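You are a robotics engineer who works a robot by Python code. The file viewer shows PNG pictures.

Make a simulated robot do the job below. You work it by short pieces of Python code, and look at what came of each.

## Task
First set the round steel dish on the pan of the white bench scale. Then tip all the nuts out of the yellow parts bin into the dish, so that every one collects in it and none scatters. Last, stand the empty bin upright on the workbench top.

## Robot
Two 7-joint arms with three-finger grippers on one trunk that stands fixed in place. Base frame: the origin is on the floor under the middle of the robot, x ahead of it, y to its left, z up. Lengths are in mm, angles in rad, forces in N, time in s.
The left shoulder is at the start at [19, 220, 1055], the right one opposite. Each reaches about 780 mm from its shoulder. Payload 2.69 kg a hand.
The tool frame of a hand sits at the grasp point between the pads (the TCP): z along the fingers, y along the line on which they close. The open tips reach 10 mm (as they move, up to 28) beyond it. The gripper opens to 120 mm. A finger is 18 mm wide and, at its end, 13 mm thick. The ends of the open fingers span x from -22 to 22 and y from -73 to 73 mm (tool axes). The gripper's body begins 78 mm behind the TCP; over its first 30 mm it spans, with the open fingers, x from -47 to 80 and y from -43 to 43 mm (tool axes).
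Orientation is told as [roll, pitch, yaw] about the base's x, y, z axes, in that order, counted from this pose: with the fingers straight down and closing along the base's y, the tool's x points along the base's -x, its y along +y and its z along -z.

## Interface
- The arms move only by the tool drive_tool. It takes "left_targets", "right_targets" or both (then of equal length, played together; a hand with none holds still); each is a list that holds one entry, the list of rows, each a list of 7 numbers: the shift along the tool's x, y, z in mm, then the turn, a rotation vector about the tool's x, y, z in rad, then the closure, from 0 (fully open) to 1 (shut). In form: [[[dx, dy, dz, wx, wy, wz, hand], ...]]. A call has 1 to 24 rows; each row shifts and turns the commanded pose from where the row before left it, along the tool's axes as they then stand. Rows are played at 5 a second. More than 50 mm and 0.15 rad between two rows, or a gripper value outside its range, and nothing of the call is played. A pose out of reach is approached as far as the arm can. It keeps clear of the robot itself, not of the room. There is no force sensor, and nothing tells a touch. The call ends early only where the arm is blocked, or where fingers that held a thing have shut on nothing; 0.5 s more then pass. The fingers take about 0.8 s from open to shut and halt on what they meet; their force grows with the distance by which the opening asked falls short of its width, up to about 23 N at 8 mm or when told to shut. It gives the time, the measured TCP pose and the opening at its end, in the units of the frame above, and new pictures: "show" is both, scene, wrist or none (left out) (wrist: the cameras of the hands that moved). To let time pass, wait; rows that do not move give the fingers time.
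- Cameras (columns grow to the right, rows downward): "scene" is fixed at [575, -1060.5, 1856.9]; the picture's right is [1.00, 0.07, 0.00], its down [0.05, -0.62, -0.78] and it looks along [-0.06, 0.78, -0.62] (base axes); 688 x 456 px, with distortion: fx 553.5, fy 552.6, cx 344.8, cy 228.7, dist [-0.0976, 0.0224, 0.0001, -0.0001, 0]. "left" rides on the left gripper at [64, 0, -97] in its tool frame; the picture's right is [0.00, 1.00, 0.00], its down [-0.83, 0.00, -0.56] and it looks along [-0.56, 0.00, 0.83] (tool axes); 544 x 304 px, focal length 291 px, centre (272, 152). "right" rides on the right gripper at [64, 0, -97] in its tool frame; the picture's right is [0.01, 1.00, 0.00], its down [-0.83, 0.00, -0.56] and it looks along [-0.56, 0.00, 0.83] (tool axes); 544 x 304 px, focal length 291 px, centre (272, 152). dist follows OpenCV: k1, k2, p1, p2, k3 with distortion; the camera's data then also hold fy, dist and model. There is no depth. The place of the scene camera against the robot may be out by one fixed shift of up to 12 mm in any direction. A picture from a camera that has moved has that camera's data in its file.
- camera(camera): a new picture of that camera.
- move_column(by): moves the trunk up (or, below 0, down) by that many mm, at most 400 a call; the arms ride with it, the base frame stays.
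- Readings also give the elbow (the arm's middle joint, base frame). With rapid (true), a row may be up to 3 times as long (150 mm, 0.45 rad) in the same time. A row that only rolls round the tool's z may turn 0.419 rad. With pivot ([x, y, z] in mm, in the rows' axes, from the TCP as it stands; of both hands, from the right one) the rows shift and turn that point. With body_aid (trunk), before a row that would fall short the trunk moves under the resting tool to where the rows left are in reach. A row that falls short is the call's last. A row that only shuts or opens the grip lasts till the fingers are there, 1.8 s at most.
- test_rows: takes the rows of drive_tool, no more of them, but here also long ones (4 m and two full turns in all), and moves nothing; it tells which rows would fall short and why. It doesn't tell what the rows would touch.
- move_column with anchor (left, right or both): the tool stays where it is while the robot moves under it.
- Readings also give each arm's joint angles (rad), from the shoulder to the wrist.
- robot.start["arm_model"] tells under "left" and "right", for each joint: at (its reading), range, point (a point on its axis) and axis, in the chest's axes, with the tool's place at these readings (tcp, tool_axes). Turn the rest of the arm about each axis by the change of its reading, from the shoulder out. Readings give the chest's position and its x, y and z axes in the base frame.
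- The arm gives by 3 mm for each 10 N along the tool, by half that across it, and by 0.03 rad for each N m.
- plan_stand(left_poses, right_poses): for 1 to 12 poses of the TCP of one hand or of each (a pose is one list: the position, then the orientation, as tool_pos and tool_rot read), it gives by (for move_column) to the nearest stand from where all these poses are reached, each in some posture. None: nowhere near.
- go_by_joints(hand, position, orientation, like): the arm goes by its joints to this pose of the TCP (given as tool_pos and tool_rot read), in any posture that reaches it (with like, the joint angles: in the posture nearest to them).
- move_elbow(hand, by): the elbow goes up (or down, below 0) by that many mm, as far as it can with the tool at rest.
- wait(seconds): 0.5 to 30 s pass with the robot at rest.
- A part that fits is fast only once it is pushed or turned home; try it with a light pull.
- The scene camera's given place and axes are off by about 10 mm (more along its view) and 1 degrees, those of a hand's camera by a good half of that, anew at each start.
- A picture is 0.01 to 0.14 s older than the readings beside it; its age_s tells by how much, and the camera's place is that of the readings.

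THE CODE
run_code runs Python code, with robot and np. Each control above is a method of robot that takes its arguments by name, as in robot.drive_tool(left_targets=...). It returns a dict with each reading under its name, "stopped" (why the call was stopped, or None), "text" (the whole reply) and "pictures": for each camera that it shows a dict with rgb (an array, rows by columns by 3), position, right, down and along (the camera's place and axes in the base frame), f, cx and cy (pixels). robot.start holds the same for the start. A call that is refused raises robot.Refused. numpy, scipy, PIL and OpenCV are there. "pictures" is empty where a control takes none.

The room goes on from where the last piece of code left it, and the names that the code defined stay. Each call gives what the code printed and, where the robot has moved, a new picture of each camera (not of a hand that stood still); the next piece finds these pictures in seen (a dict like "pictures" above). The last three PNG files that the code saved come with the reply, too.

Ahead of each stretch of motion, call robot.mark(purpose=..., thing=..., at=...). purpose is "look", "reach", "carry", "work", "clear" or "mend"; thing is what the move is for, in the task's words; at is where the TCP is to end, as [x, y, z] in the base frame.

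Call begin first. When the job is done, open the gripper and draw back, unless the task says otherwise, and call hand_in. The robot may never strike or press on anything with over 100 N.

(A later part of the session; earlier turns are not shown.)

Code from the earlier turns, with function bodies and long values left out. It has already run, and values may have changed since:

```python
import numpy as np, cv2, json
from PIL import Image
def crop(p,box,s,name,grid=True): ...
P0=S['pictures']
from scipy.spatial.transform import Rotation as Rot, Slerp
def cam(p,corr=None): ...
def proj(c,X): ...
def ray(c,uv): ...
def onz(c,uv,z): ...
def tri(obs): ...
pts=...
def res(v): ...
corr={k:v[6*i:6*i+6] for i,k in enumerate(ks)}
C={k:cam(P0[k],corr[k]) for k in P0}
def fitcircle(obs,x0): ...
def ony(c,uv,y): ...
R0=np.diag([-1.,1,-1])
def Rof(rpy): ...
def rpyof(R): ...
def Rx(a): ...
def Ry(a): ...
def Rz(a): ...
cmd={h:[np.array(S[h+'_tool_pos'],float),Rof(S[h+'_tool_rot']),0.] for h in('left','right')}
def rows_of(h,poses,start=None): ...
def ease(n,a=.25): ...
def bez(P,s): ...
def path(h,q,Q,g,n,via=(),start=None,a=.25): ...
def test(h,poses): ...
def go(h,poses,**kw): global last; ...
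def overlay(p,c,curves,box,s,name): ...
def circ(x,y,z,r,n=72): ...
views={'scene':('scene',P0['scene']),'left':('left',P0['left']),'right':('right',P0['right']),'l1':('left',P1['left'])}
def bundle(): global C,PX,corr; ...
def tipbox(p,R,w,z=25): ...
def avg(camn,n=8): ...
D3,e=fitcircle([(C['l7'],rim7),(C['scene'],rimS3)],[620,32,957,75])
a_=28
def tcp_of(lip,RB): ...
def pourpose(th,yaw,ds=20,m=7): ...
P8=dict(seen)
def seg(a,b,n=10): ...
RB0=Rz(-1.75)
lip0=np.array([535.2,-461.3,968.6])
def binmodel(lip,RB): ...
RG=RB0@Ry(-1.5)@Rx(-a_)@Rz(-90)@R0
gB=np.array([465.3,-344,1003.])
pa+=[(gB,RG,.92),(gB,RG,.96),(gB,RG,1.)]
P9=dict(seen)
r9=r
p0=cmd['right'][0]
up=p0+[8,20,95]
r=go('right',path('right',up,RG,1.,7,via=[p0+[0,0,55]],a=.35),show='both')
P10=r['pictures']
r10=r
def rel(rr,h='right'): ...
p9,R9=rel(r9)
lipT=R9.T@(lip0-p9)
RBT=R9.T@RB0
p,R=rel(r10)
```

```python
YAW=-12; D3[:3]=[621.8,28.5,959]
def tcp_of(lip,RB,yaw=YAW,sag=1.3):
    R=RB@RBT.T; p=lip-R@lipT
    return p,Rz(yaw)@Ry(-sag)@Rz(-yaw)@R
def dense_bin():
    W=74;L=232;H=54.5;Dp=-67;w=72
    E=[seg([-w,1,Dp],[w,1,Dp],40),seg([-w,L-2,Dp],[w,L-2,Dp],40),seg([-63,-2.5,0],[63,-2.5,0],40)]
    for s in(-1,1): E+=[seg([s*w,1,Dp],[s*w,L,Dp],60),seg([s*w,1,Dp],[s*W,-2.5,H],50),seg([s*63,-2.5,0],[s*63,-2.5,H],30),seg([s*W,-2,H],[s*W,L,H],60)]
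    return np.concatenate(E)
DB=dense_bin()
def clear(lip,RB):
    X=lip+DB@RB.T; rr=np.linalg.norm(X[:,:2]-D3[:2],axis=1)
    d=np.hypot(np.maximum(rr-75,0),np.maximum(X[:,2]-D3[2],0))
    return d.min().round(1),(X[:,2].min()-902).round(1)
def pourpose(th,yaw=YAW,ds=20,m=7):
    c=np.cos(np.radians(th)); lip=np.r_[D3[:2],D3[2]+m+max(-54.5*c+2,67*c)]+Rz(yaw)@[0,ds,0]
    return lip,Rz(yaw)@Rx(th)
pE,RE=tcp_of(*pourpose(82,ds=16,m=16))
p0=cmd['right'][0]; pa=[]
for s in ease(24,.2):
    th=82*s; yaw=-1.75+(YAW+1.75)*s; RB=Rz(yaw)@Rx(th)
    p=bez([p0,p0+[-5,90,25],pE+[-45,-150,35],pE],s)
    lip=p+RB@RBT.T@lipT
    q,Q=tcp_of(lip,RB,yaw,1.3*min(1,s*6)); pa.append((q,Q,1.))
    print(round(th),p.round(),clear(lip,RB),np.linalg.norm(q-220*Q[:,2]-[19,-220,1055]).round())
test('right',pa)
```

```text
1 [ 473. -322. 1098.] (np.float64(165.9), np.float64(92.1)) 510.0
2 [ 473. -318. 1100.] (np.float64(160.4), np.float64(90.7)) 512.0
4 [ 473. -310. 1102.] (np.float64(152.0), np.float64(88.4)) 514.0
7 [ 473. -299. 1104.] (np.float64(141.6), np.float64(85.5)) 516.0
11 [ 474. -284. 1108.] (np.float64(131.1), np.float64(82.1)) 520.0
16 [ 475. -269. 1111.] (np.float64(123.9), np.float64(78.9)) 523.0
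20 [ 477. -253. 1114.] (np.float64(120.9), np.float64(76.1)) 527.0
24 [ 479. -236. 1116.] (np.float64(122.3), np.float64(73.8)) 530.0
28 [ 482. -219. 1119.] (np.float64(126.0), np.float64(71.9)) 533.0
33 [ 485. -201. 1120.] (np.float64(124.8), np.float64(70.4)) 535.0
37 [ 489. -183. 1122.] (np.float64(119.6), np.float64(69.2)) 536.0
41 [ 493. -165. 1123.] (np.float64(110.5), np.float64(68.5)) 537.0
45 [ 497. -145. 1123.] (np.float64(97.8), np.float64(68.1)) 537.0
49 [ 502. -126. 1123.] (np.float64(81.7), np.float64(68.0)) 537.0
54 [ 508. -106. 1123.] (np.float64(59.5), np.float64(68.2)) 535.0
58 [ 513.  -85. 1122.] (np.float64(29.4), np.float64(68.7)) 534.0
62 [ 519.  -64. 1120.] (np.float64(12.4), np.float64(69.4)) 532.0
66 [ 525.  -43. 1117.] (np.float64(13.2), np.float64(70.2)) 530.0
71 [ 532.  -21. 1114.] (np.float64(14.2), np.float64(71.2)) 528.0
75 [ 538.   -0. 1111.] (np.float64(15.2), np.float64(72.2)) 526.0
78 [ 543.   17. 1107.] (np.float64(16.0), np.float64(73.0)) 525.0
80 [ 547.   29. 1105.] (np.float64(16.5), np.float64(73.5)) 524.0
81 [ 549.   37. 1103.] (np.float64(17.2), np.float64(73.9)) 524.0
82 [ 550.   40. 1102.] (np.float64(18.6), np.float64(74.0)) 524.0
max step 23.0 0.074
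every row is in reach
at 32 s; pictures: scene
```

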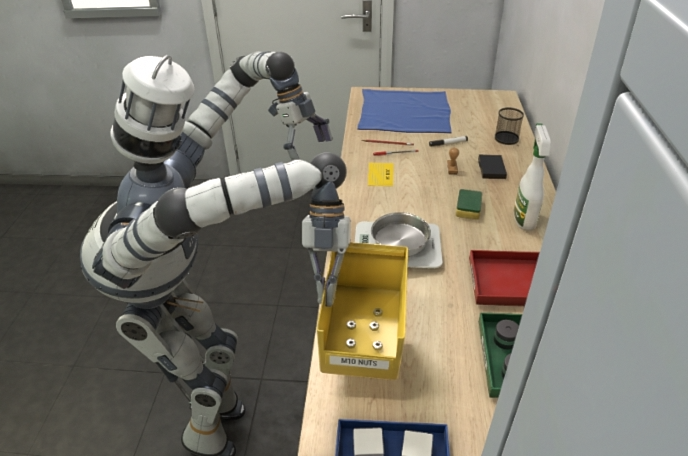

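```python
pE,RE=tcp_of(*pourpose(78,ds=10,m=19))
pa=[];cl=[]
for s in ease(24,.2):
    th=78*s; yaw=-1.75+(YAW+1.75)*s; RB=Rz(yaw)@Rx(th)
    p=bez([p0,p0+[-10,90,25],pE+[-45,-150,45],pE],s)
    lip=p+RB@RBT.T@lipT
    q,Q=tcp_of(lip,RB,yaw,1.3*min(1,s*6)); pa.append((q,Q,1.)); cl.append(clear(lip,RB)[0])
print(min(cl))
t=robot.test_rows(right_targets=[rows_of('right',pa)])['text']; print(t)
if 'every row is in reach' in t:
    robot.mark(purpose='carry',thing='yellow parts bin',at=pE.tolist())
    r=go('right',pa,show='both')
    P11=dict(r['pictures']); P11['left']=robot.camera(camera='left')['pictures']['left']
    def check(P,rr):
        p,R=rel(rr); M=[binmodel(p+R@lipT,R@RBT),circ(*D3[:3],75)]
        print('lip',(p+R@lipT).round(1),'bin angles',Rot.from_matrix(R@RBT).as_euler('xyz',degrees=True).round(1),clear(p+R@lipT,R@RBT))
        overlay(P['right'],cam(P['right'],corr['right']),M,(244,0,544,304),4,'a.png')
        overlay(P['left'],cam(P['left'],corr['left']),M,(130,80,400,304),5,'b.png')
        overlay(P['scene'],C['scene'],M,(320,90,480,280),6,'c.png')
    check(P11,r)
```

```text
20.0
every row is in reach
stopped None t 37.3 pos [550.1, 42.7, 1110.9] cmd [ 550.2   41.9 1111.2] roterr [ 0.003 -0.     0.007] w 3.1 q [2.295, 0.194, 1.285, 0.824, -0.506, -1.11, 2.313] elbow [281.2, -249.1, 1185.2] chest [0.2, 0.5, 1059.7]
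lip [626.5  39.4 993.3] bin angles [ 78.2  -1.3 -11.6] (np.float64(21.5), np.float64(76.9))
at 37 s; pictures: scene, right, a.png, b.png, c.png
```

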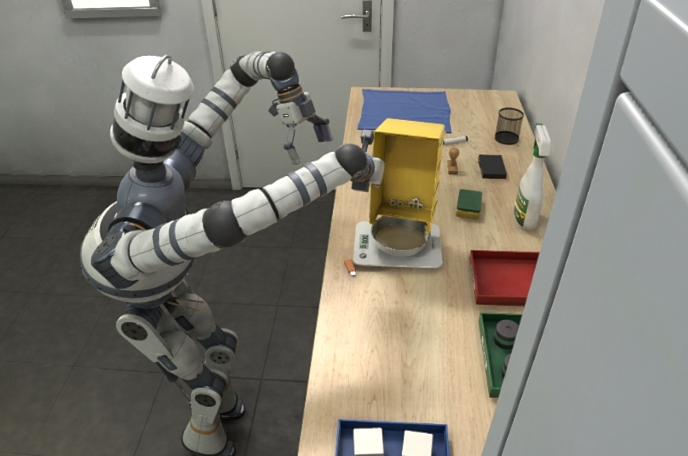

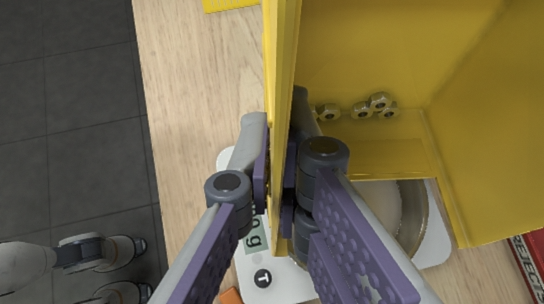

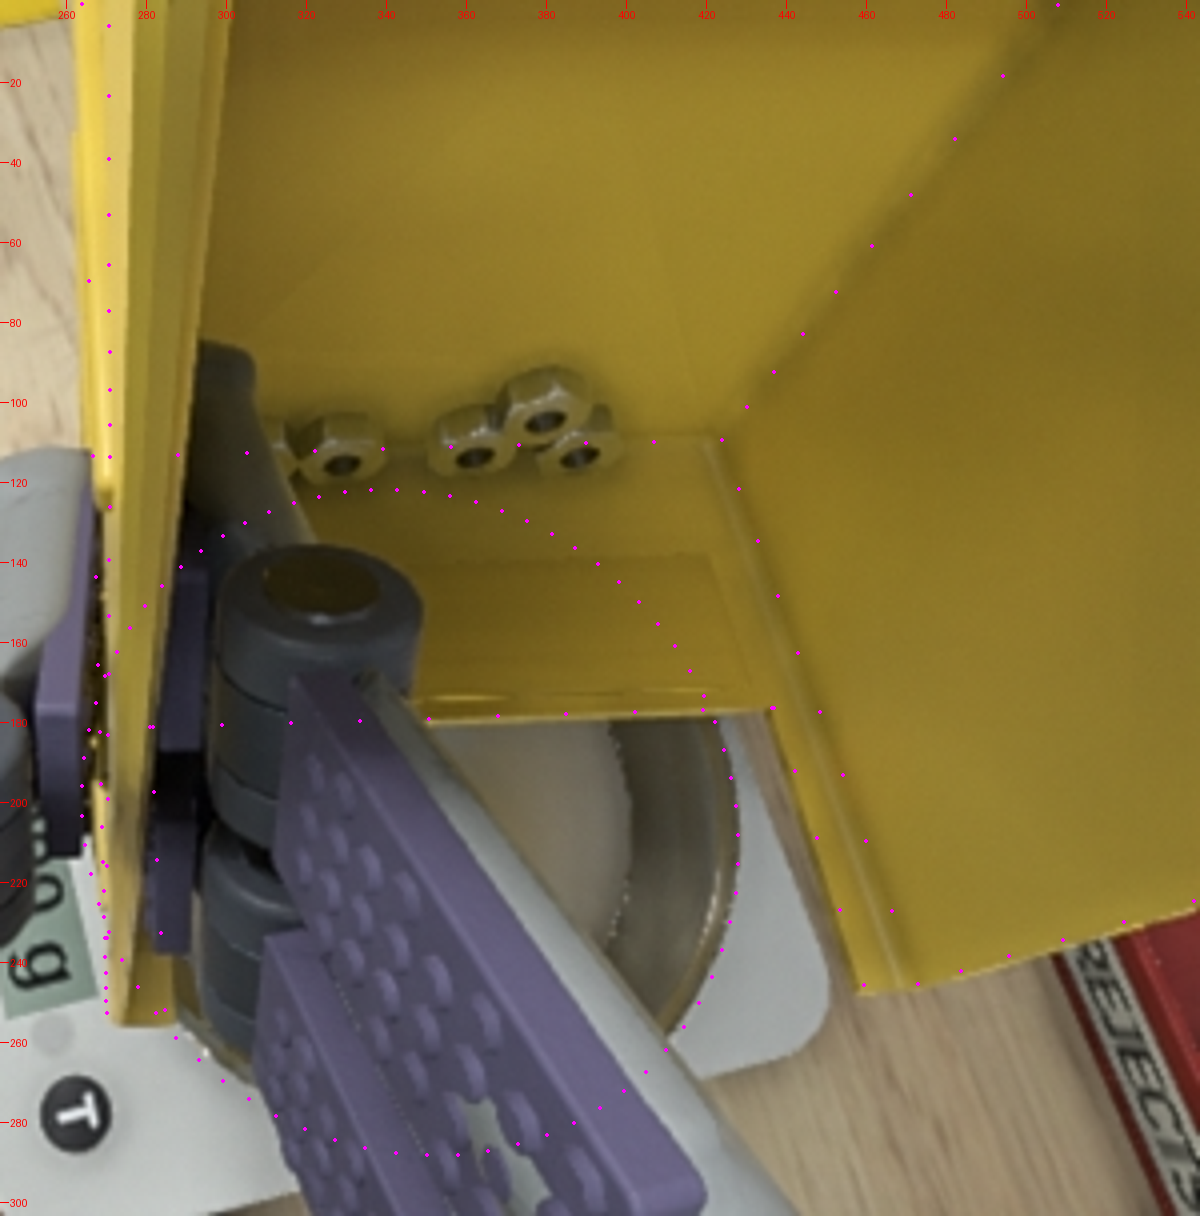

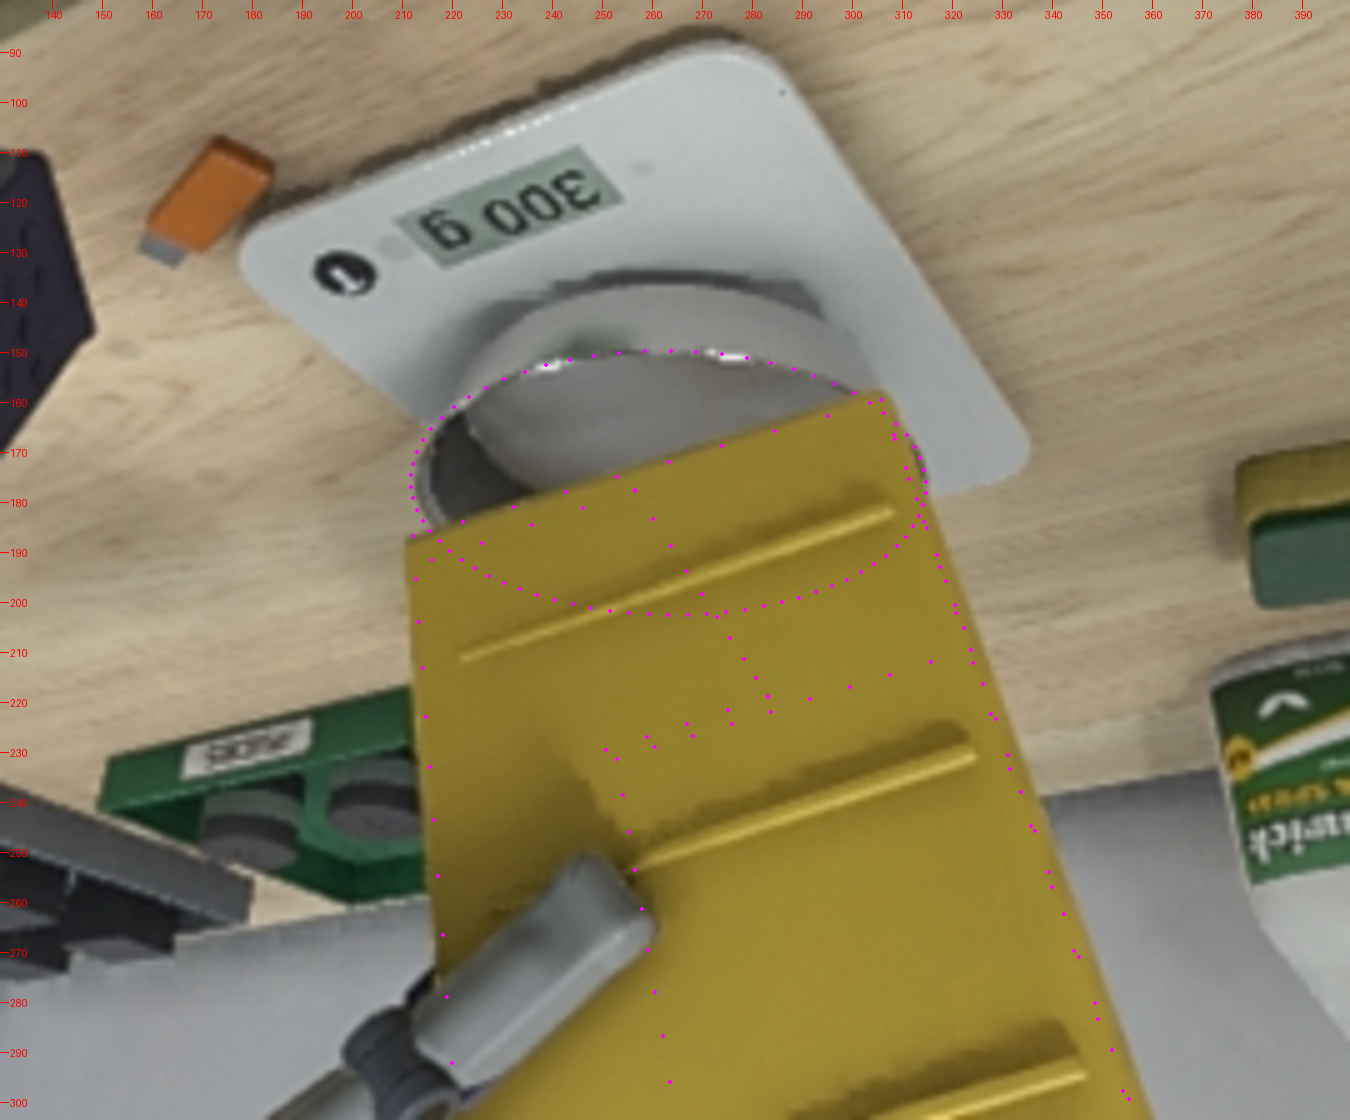

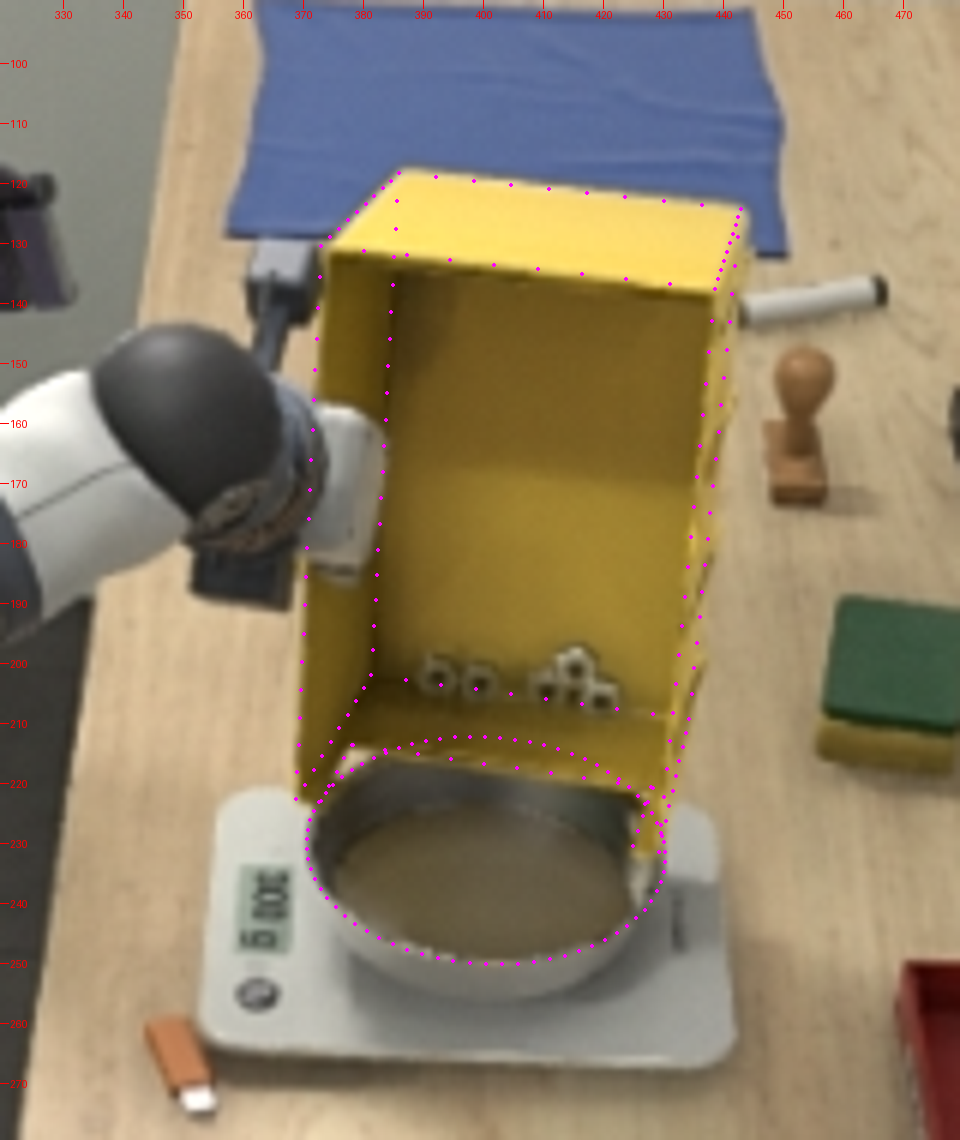

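```python
ths=[79.5,82,85,88,91,94,96.5,98.5]+list(np.linspace(100,119,16))
pa=[]
for th in ths:
    f=min(1,(th-78)/16)
    lip,RB=pourpose(th,ds=10+12*f,m=19-12.5*f)
    pa.append((*tcp_of(lip,RB,YAW,1.0),1.))
t=robot.test_rows(right_targets=[rows_of('right',pa)])['text']; print(t)
if 'every row is in reach' in t:
    robot.mark(purpose='work',thing='nuts out of the yellow parts bin into the dish',at=pa[-1][0].tolist())
    r=go('right',pa,show='both')
    P12=dict(r['pictures']); P12['left']=robot.camera(camera='left')['pictures']['left']
    check(P12,r)
```

```text
every row is in reach
stopped None t 42.7 pos [537.4, -20.5, 1077.5] cmd [ 537.   -20.1 1076.2] roterr [-0.001 -0.001  0.004] w 3.1 q [1.742, 0.686, 1.73, 1.382, -0.192, -0.653, 1.73] elbow [263.3, -383.6, 1045.5] chest [-0.1, 0.4, 1059.7]
lip [628.   49.5 996.5] bin angles [118.9  -1.1 -11.8] (np.float64(7.6), np.float64(64.5))
at 43 s; pictures: scene, right, a.png, b.png, c.png
```

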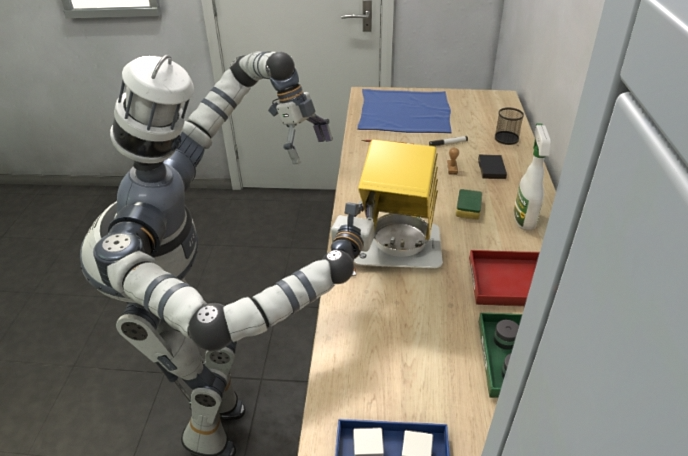

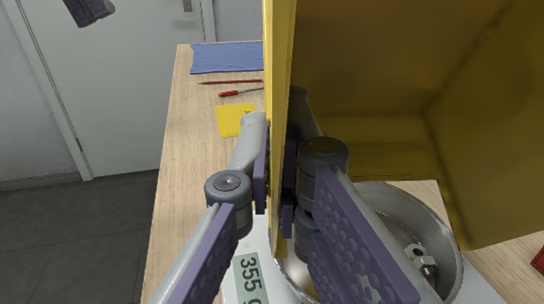

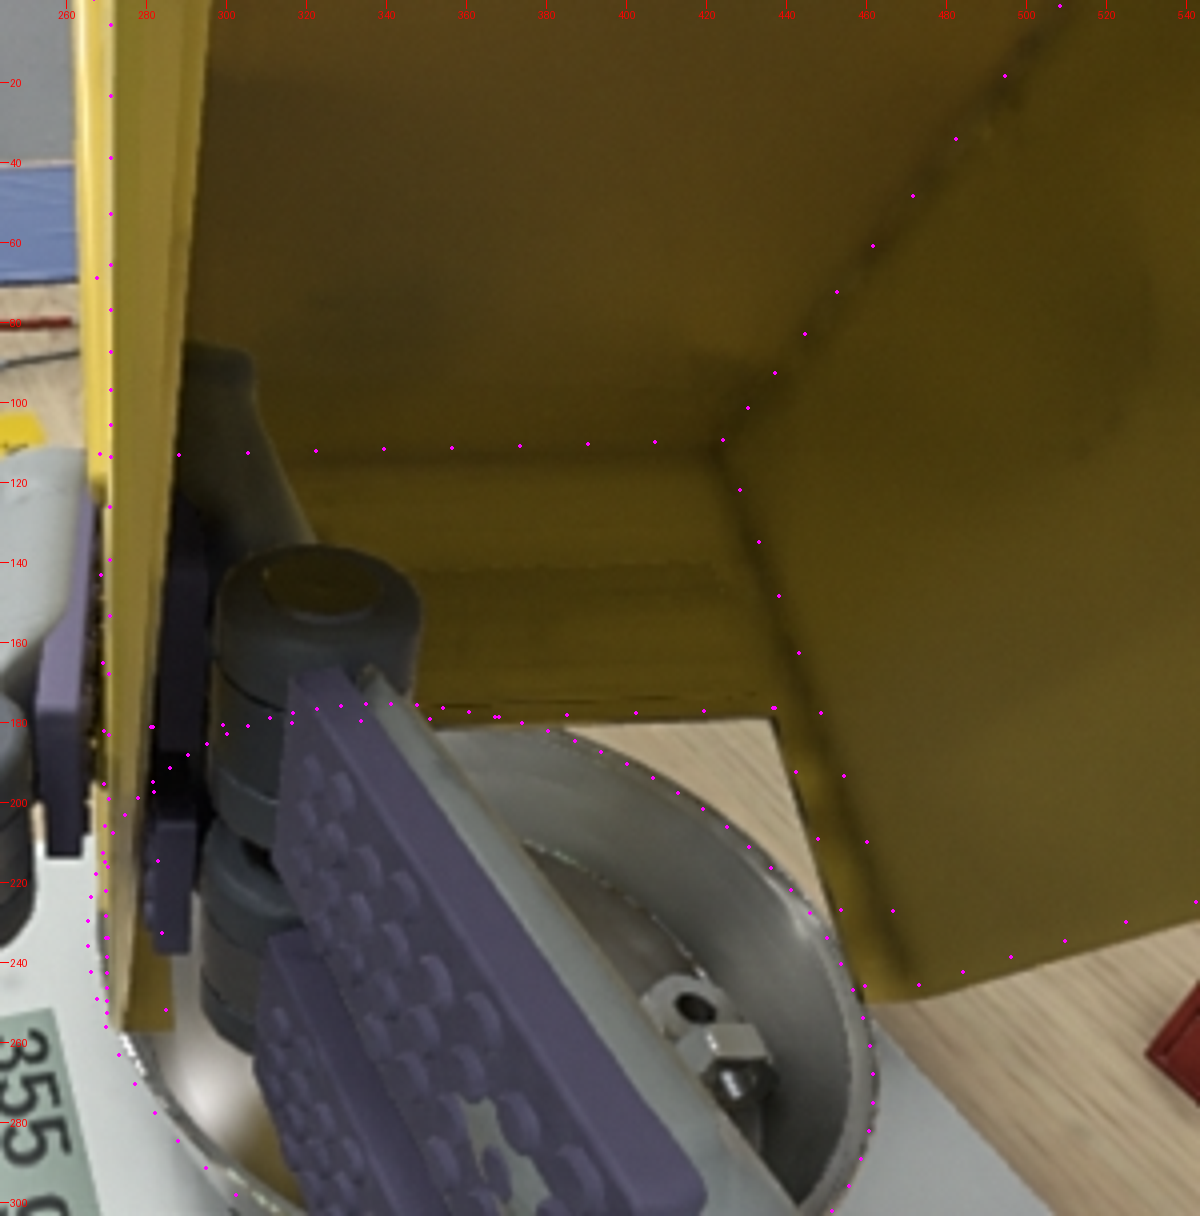

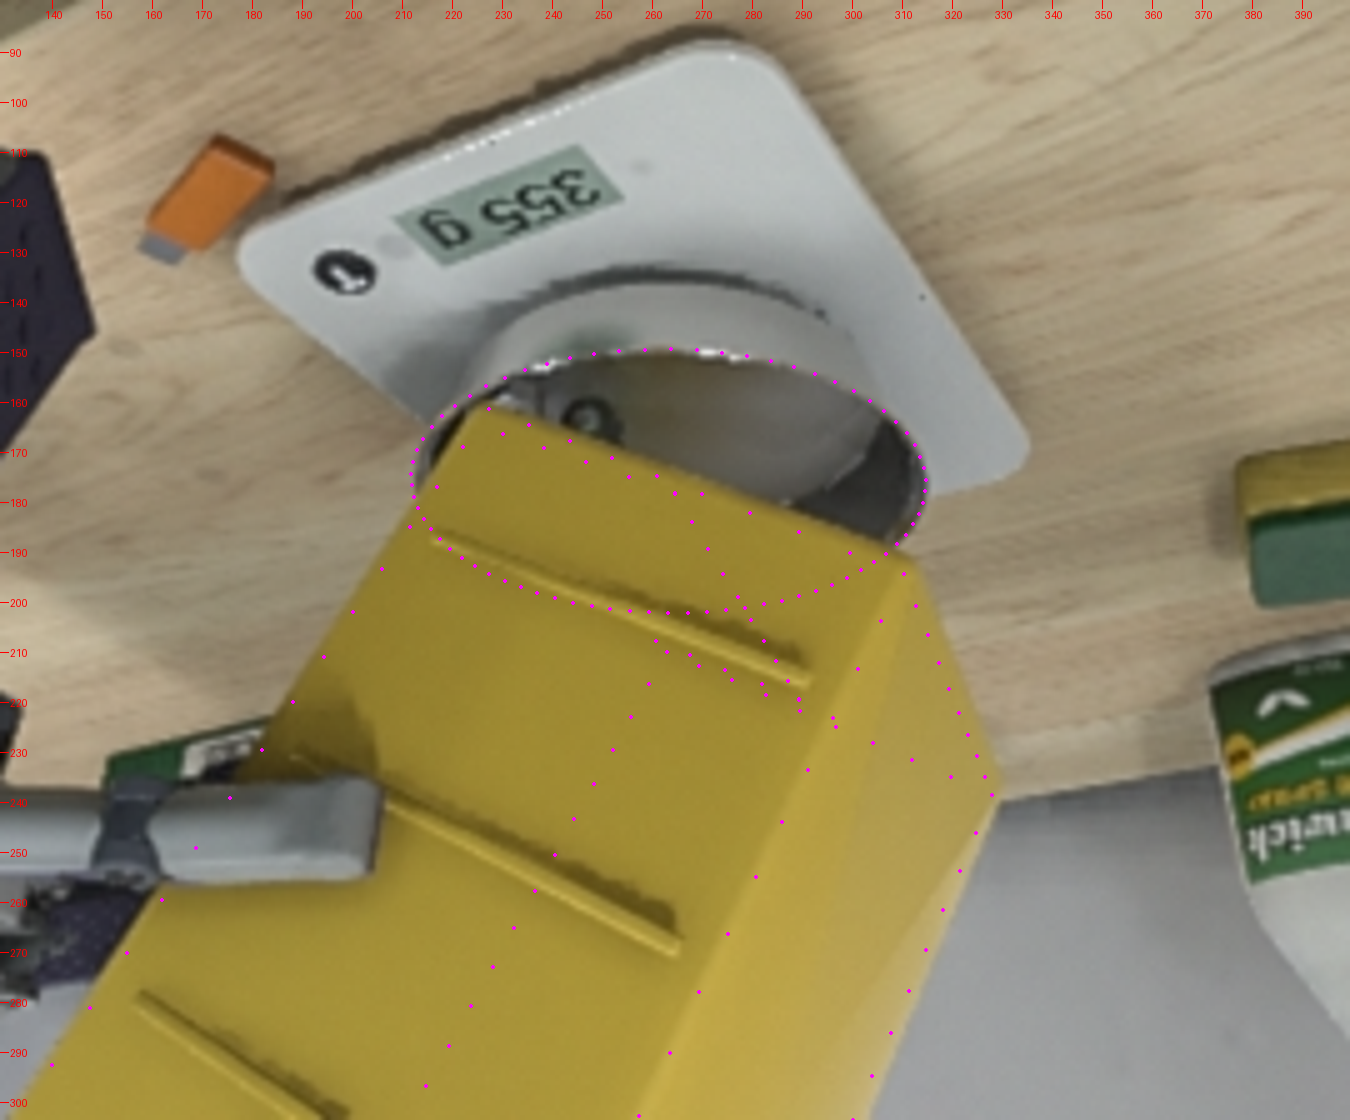

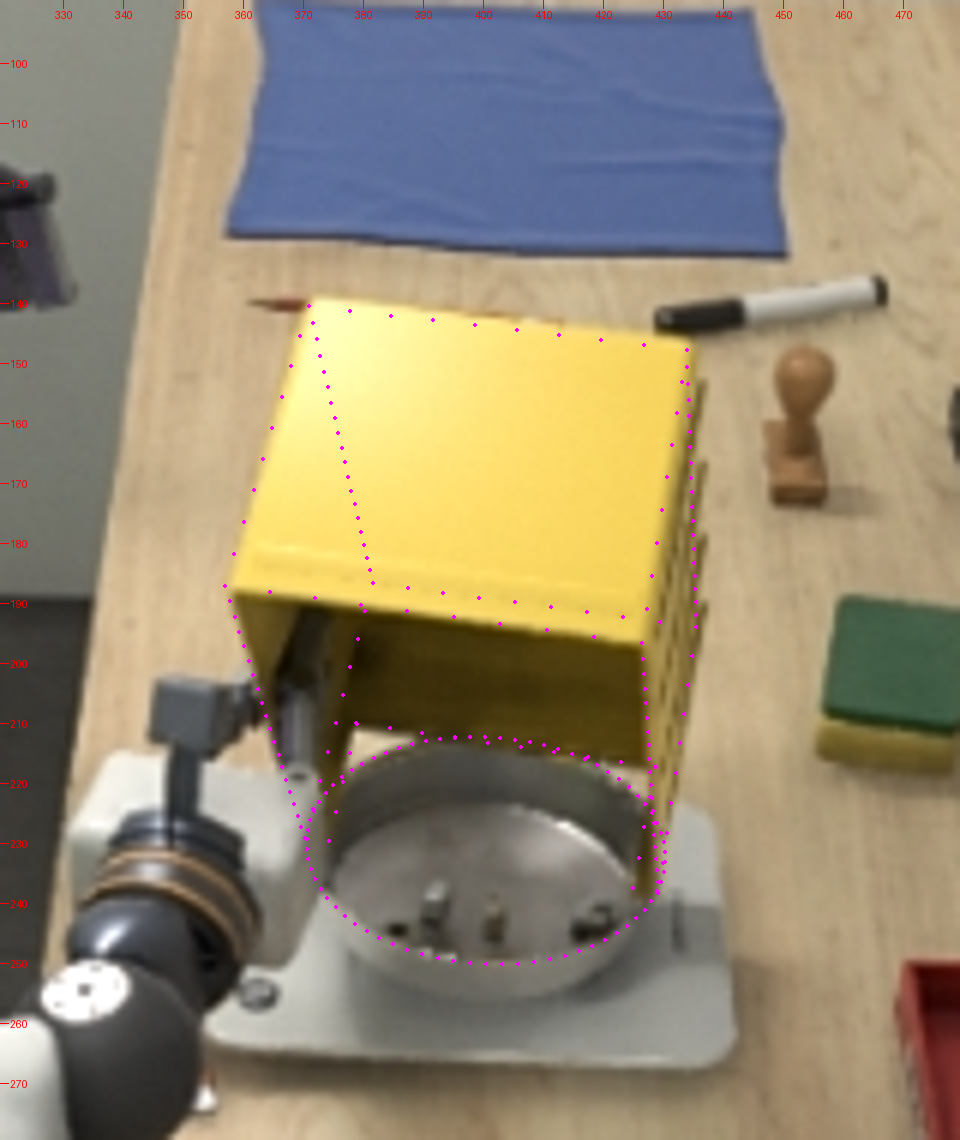

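```python
pS=p9+[14,18,0]
p0=cmd['right'][0]; pa=[];cl=[]
for s in ease(24,.18):
    f=min(1,s/.9)
    th=119*(1-f); yaw=YAW+(-1.75-YAW)*f; RB=Rz(yaw)@Rx(th)
    p=bez([p0,p0+[-5,10,100],[485,-190,1135],pS+[-5,10,150],pS+[0,0,14]],s)
    lip=p+RB@RBT.T@lipT
    q,Q=tcp_of(lip,RB,yaw,1.0); pa.append((q,Q,1.))
    print(round(th),p.round(),clear(lip,RB),np.linalg.norm(q-220*Q[:,2]-[19,-220,1055]).round())
test('right',pa)
```

```text
118 [ 537.  -20. 1079.] (np.float64(8.4), np.float64(65.4)) 467.0
116 [ 536.  -20. 1086.] (np.float64(13.8), np.float64(70.8)) 469.0
112 [ 535.  -21. 1096.] (np.float64(21.8), np.float64(78.8)) 472.0
106 [ 533.  -26. 1108.] (np.float64(32.3), np.float64(88.7)) 477.0
99 [ 530.  -36. 1119.] (np.float64(45.8), np.float64(99.1)) 485.0
93 [ 525.  -50. 1128.] (np.float64(53.9), np.float64(108.4)) 495.0
86 [ 521.  -66. 1134.] (np.float64(55.2), np.float64(112.2)) 505.0
79 [ 516.  -85. 1138.] (np.float64(49.2), np.float64(106.2)) 514.0
73 [ 511. -106. 1141.] (np.float64(44.0), np.float64(100.1)) 523.0
66 [ 506. -129. 1142.] (np.float64(60.1), np.float64(94.4)) 531.0
60 [ 502. -152. 1141.] (np.float64(92.4), np.float64(89.2)) 537.0
53 [ 497. -175. 1139.] (np.float64(122.2), np.float64(84.7)) 541.0
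46 [ 493. -198. 1136.] (np.float64(140.2), np.float64(80.9)) 544.0
40 [ 489. -220. 1132.] (np.float64(149.5), np.float64(77.8)) 544.0
33 [ 486. -241. 1125.] (np.float64(149.3), np.float64(75.2)) 541.0
26 [ 484. -261. 1118.] (np.float64(138.4), np.float64(73.0)) 537.0
20 [ 481. -278. 1108.] (np.float64(131.9), np.float64(70.7)) 529.0
13 [ 480. -294. 1096.] (np.float64(132.8), np.float64(67.9)) 520.0
6 [ 479. -307. 1081.] (np.float64(141.7), np.float64(64.3)) 509.0
0 [ 479. -317. 1064.] (np.float64(156.9), np.float64(58.3)) 497.0
0 [ 479. -323. 1046.] (np.float64(162.9), np.float64(41.0)) 490.0
0 [ 479. -325. 1032.] (np.float64(165.7), np.float64(26.7)) 485.0
0 [ 480. -327. 1023.] (np.float64(166.9), np.float64(17.2)) 482.0
0 [ 480. -327. 1019.] (np.float64(167.2), np.float64(13.6)) 481.0
max step 23.7 0.117
every row is in reach
at 43 s; pictures: scene
```

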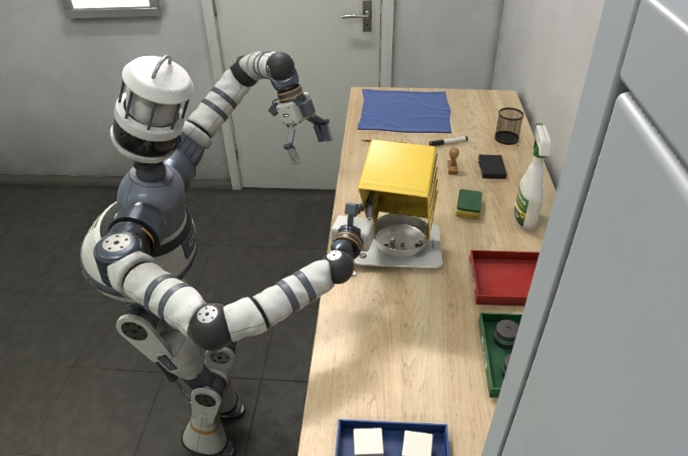

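```python
robot.mark(purpose='carry',thing='empty yellow parts bin',at=pS.tolist())
r=go('right',pa)
if r['stopped'] is None:
    p,R=rel(r); dz=pS[2]-p[2]-1.0
    r=go('right',path('right',cmd['right'][0]+[0,0,dz],Ry(-.4)@R9,1.,4),show='both')
    crop(r['pictures']['scene'],(290,200,460,440),5,'a.png')
```

```text
stopped None t 48.1 pos [482.0, -327.8, 1019.4] cmd [ 479.9 -326.9 1018.9] roterr [ 0.003  0.001 -0.   ] w 3.1 q [2.557, 0.473, 0.791, 1.286, -1.278, -1.672, 2.114] elbow [226.0, -334.5, 1224.3] chest [-0.3, -0.3, 1059.6]
stopped None t 49.4 pos [481.8, -325.1, 1004.3] cmd [ 479.9 -326.9 1003.4] roterr [ 0.01  -0.009  0.003] w 3.1 q [2.543, 0.48, 0.778, 1.314, -1.278, -1.644, 2.136] elbow [229.2, -337.7, 1220.5] chest [-0.5, -0.2, 1059.6]
at 49 s; pictures: scene, right, a.png
```

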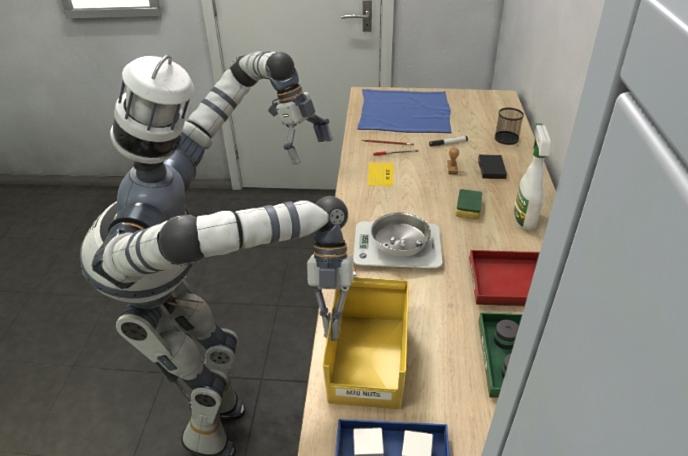

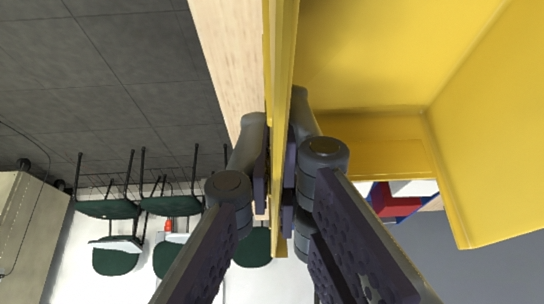

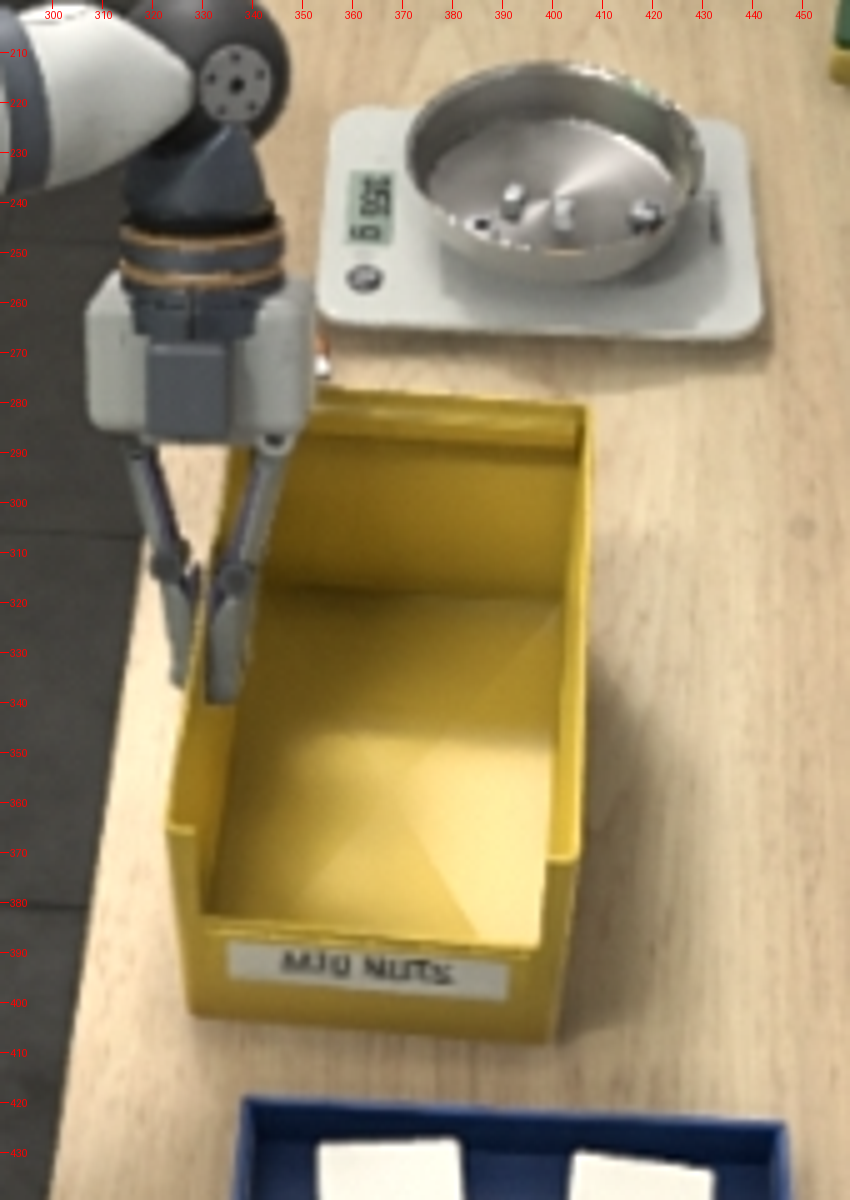

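```python
p0,Rr,_=cmd['right']
end=np.array([385,-280,1125.])
pa=[(p0,Rr,.85),(p0,Rr,.65)]
pa+=path('right',end,Rr,0.,9,via=[p0-Rr[:,2]*70,p0-Rr[:,2]*125],start=[p0,Rr,.65])
t=robot.test_rows(right_targets=[rows_of('right',pa)])['text']; print(t)
if 'every row is in reach' in t:
    robot.mark(purpose='clear',thing='empty yellow parts bin',at=end.tolist())
    r=go('right',pa,show='both')
    L=robot.camera(camera='left')['pictures']['left']
    crop(L,(170,80,350,220),7,'a.png')
    a=P0['scene']['rgb'];b=r['pictures']['scene']['rgb']
    Image.fromarray(np.hstack([a[70:456,290:570],b[70:456,290:570]])).resize((1680,1158),Image.BICUBIC).save('b.png')
```

```text
every row is in reach
stopped None t 53.1 pos [387.8, -279.6, 1125.2] cmd [ 385. -280. 1125.] roterr [-0.003 -0.007  0.001] w 120.0 q [2.862, 0.48, 0.887, 1.491, -1.1, -1.923, 2.229] elbow [168.2, -336.4, 1279.0] chest [-0.4, -0.1, 1059.5]
at 53 s; pictures: scene, right, a.png, b.png
```

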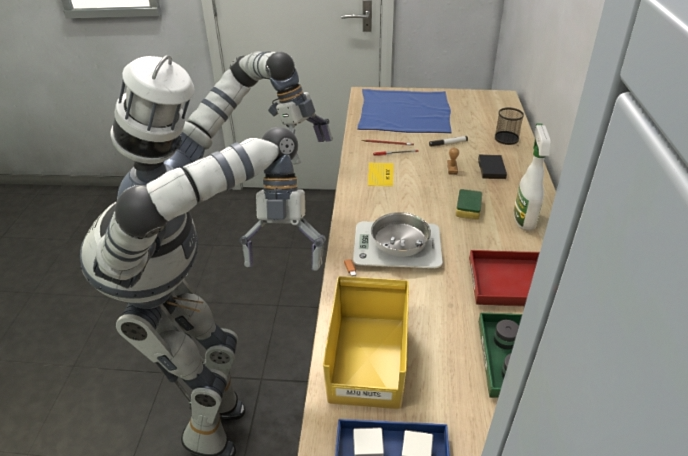

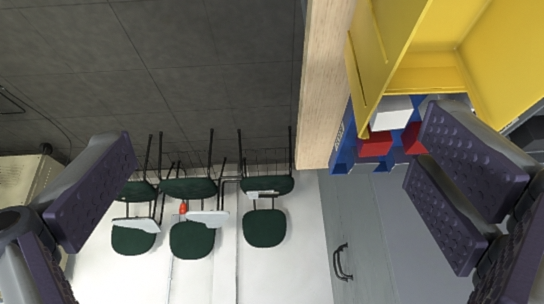

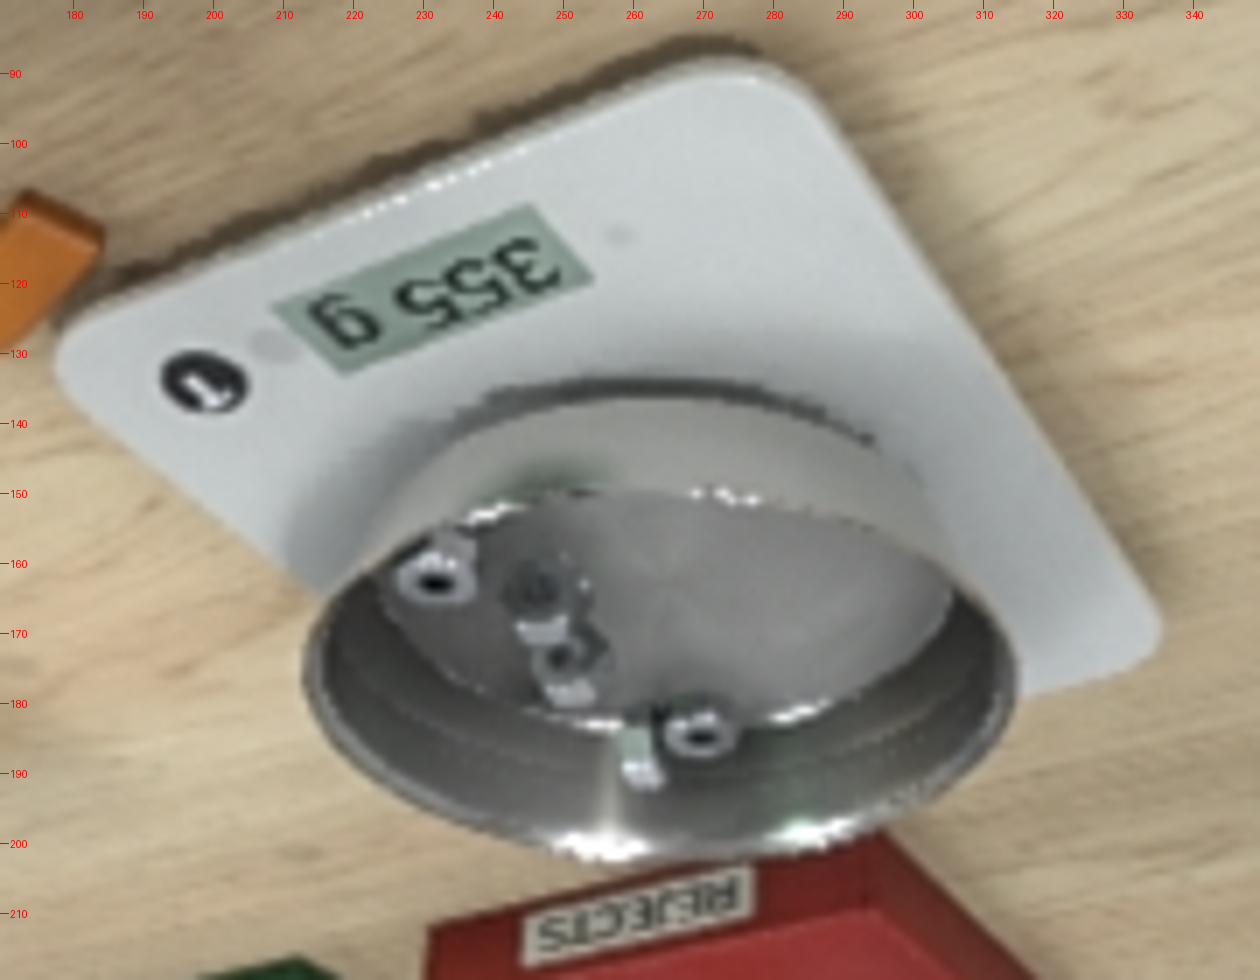

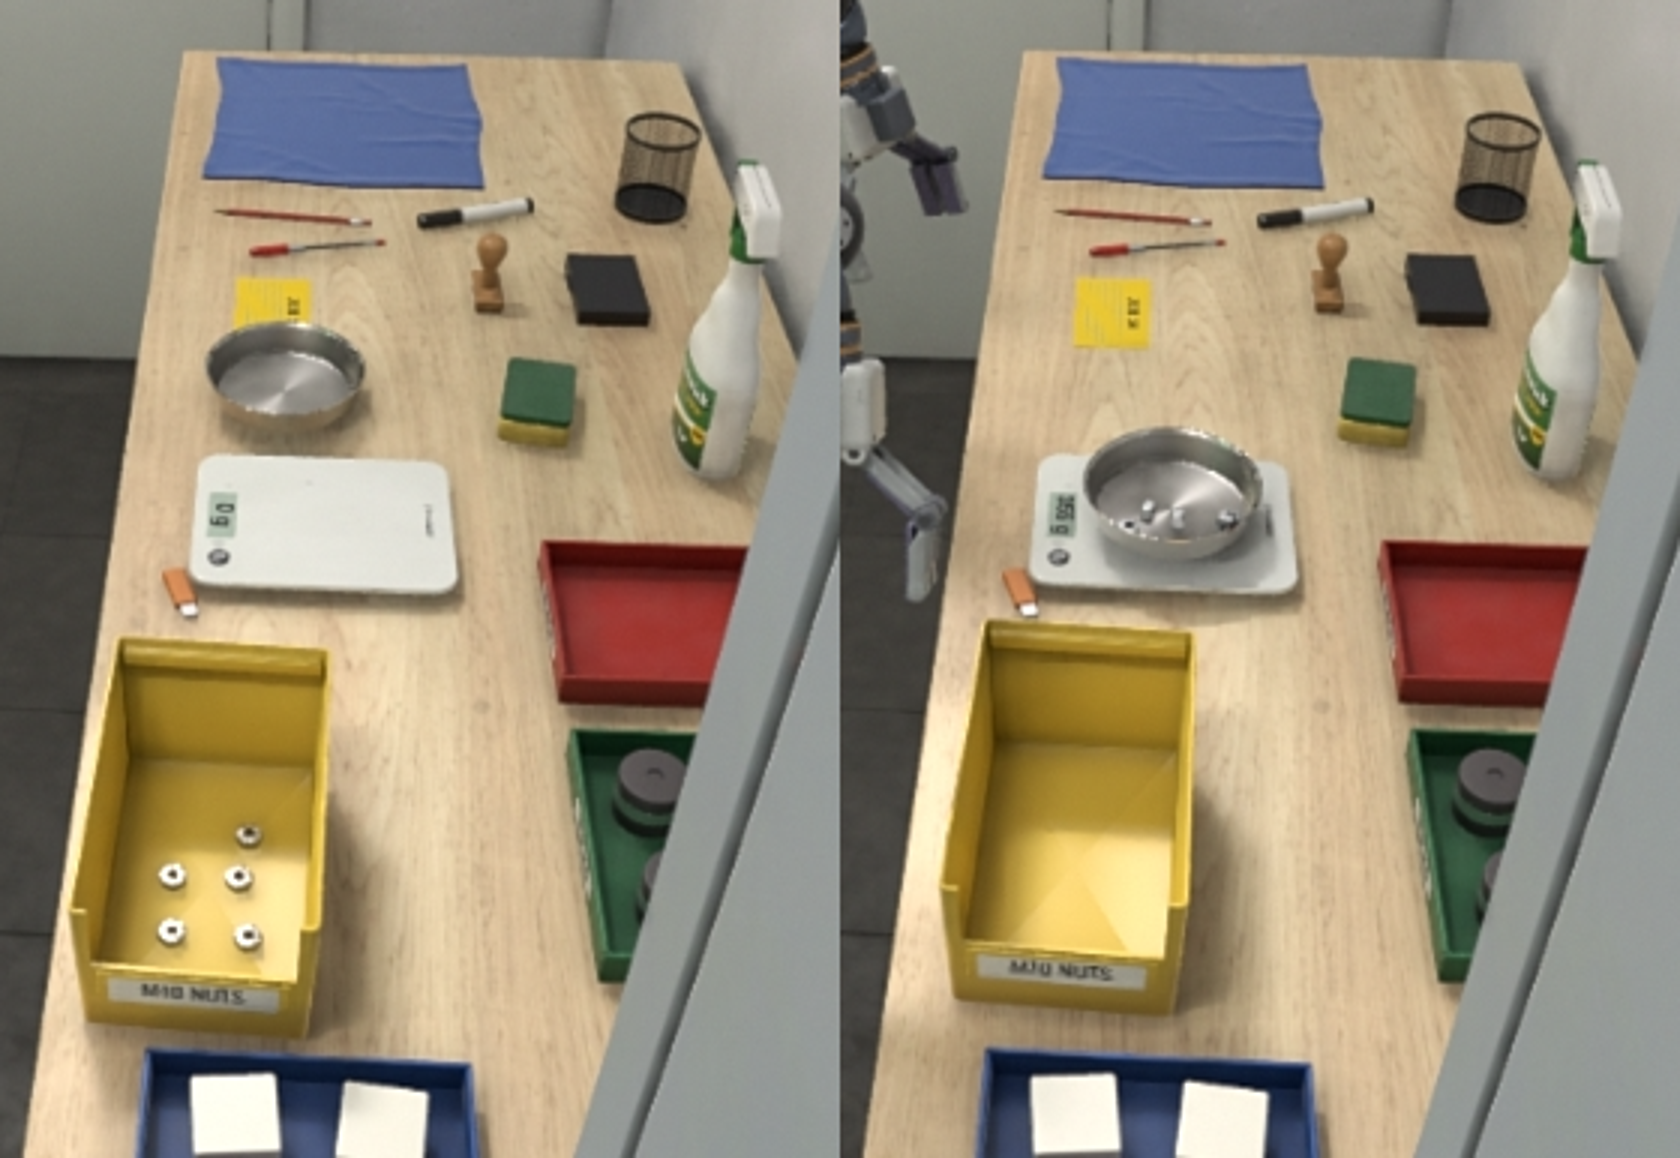

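Request:
hand_in()

```text
Handed in.
```

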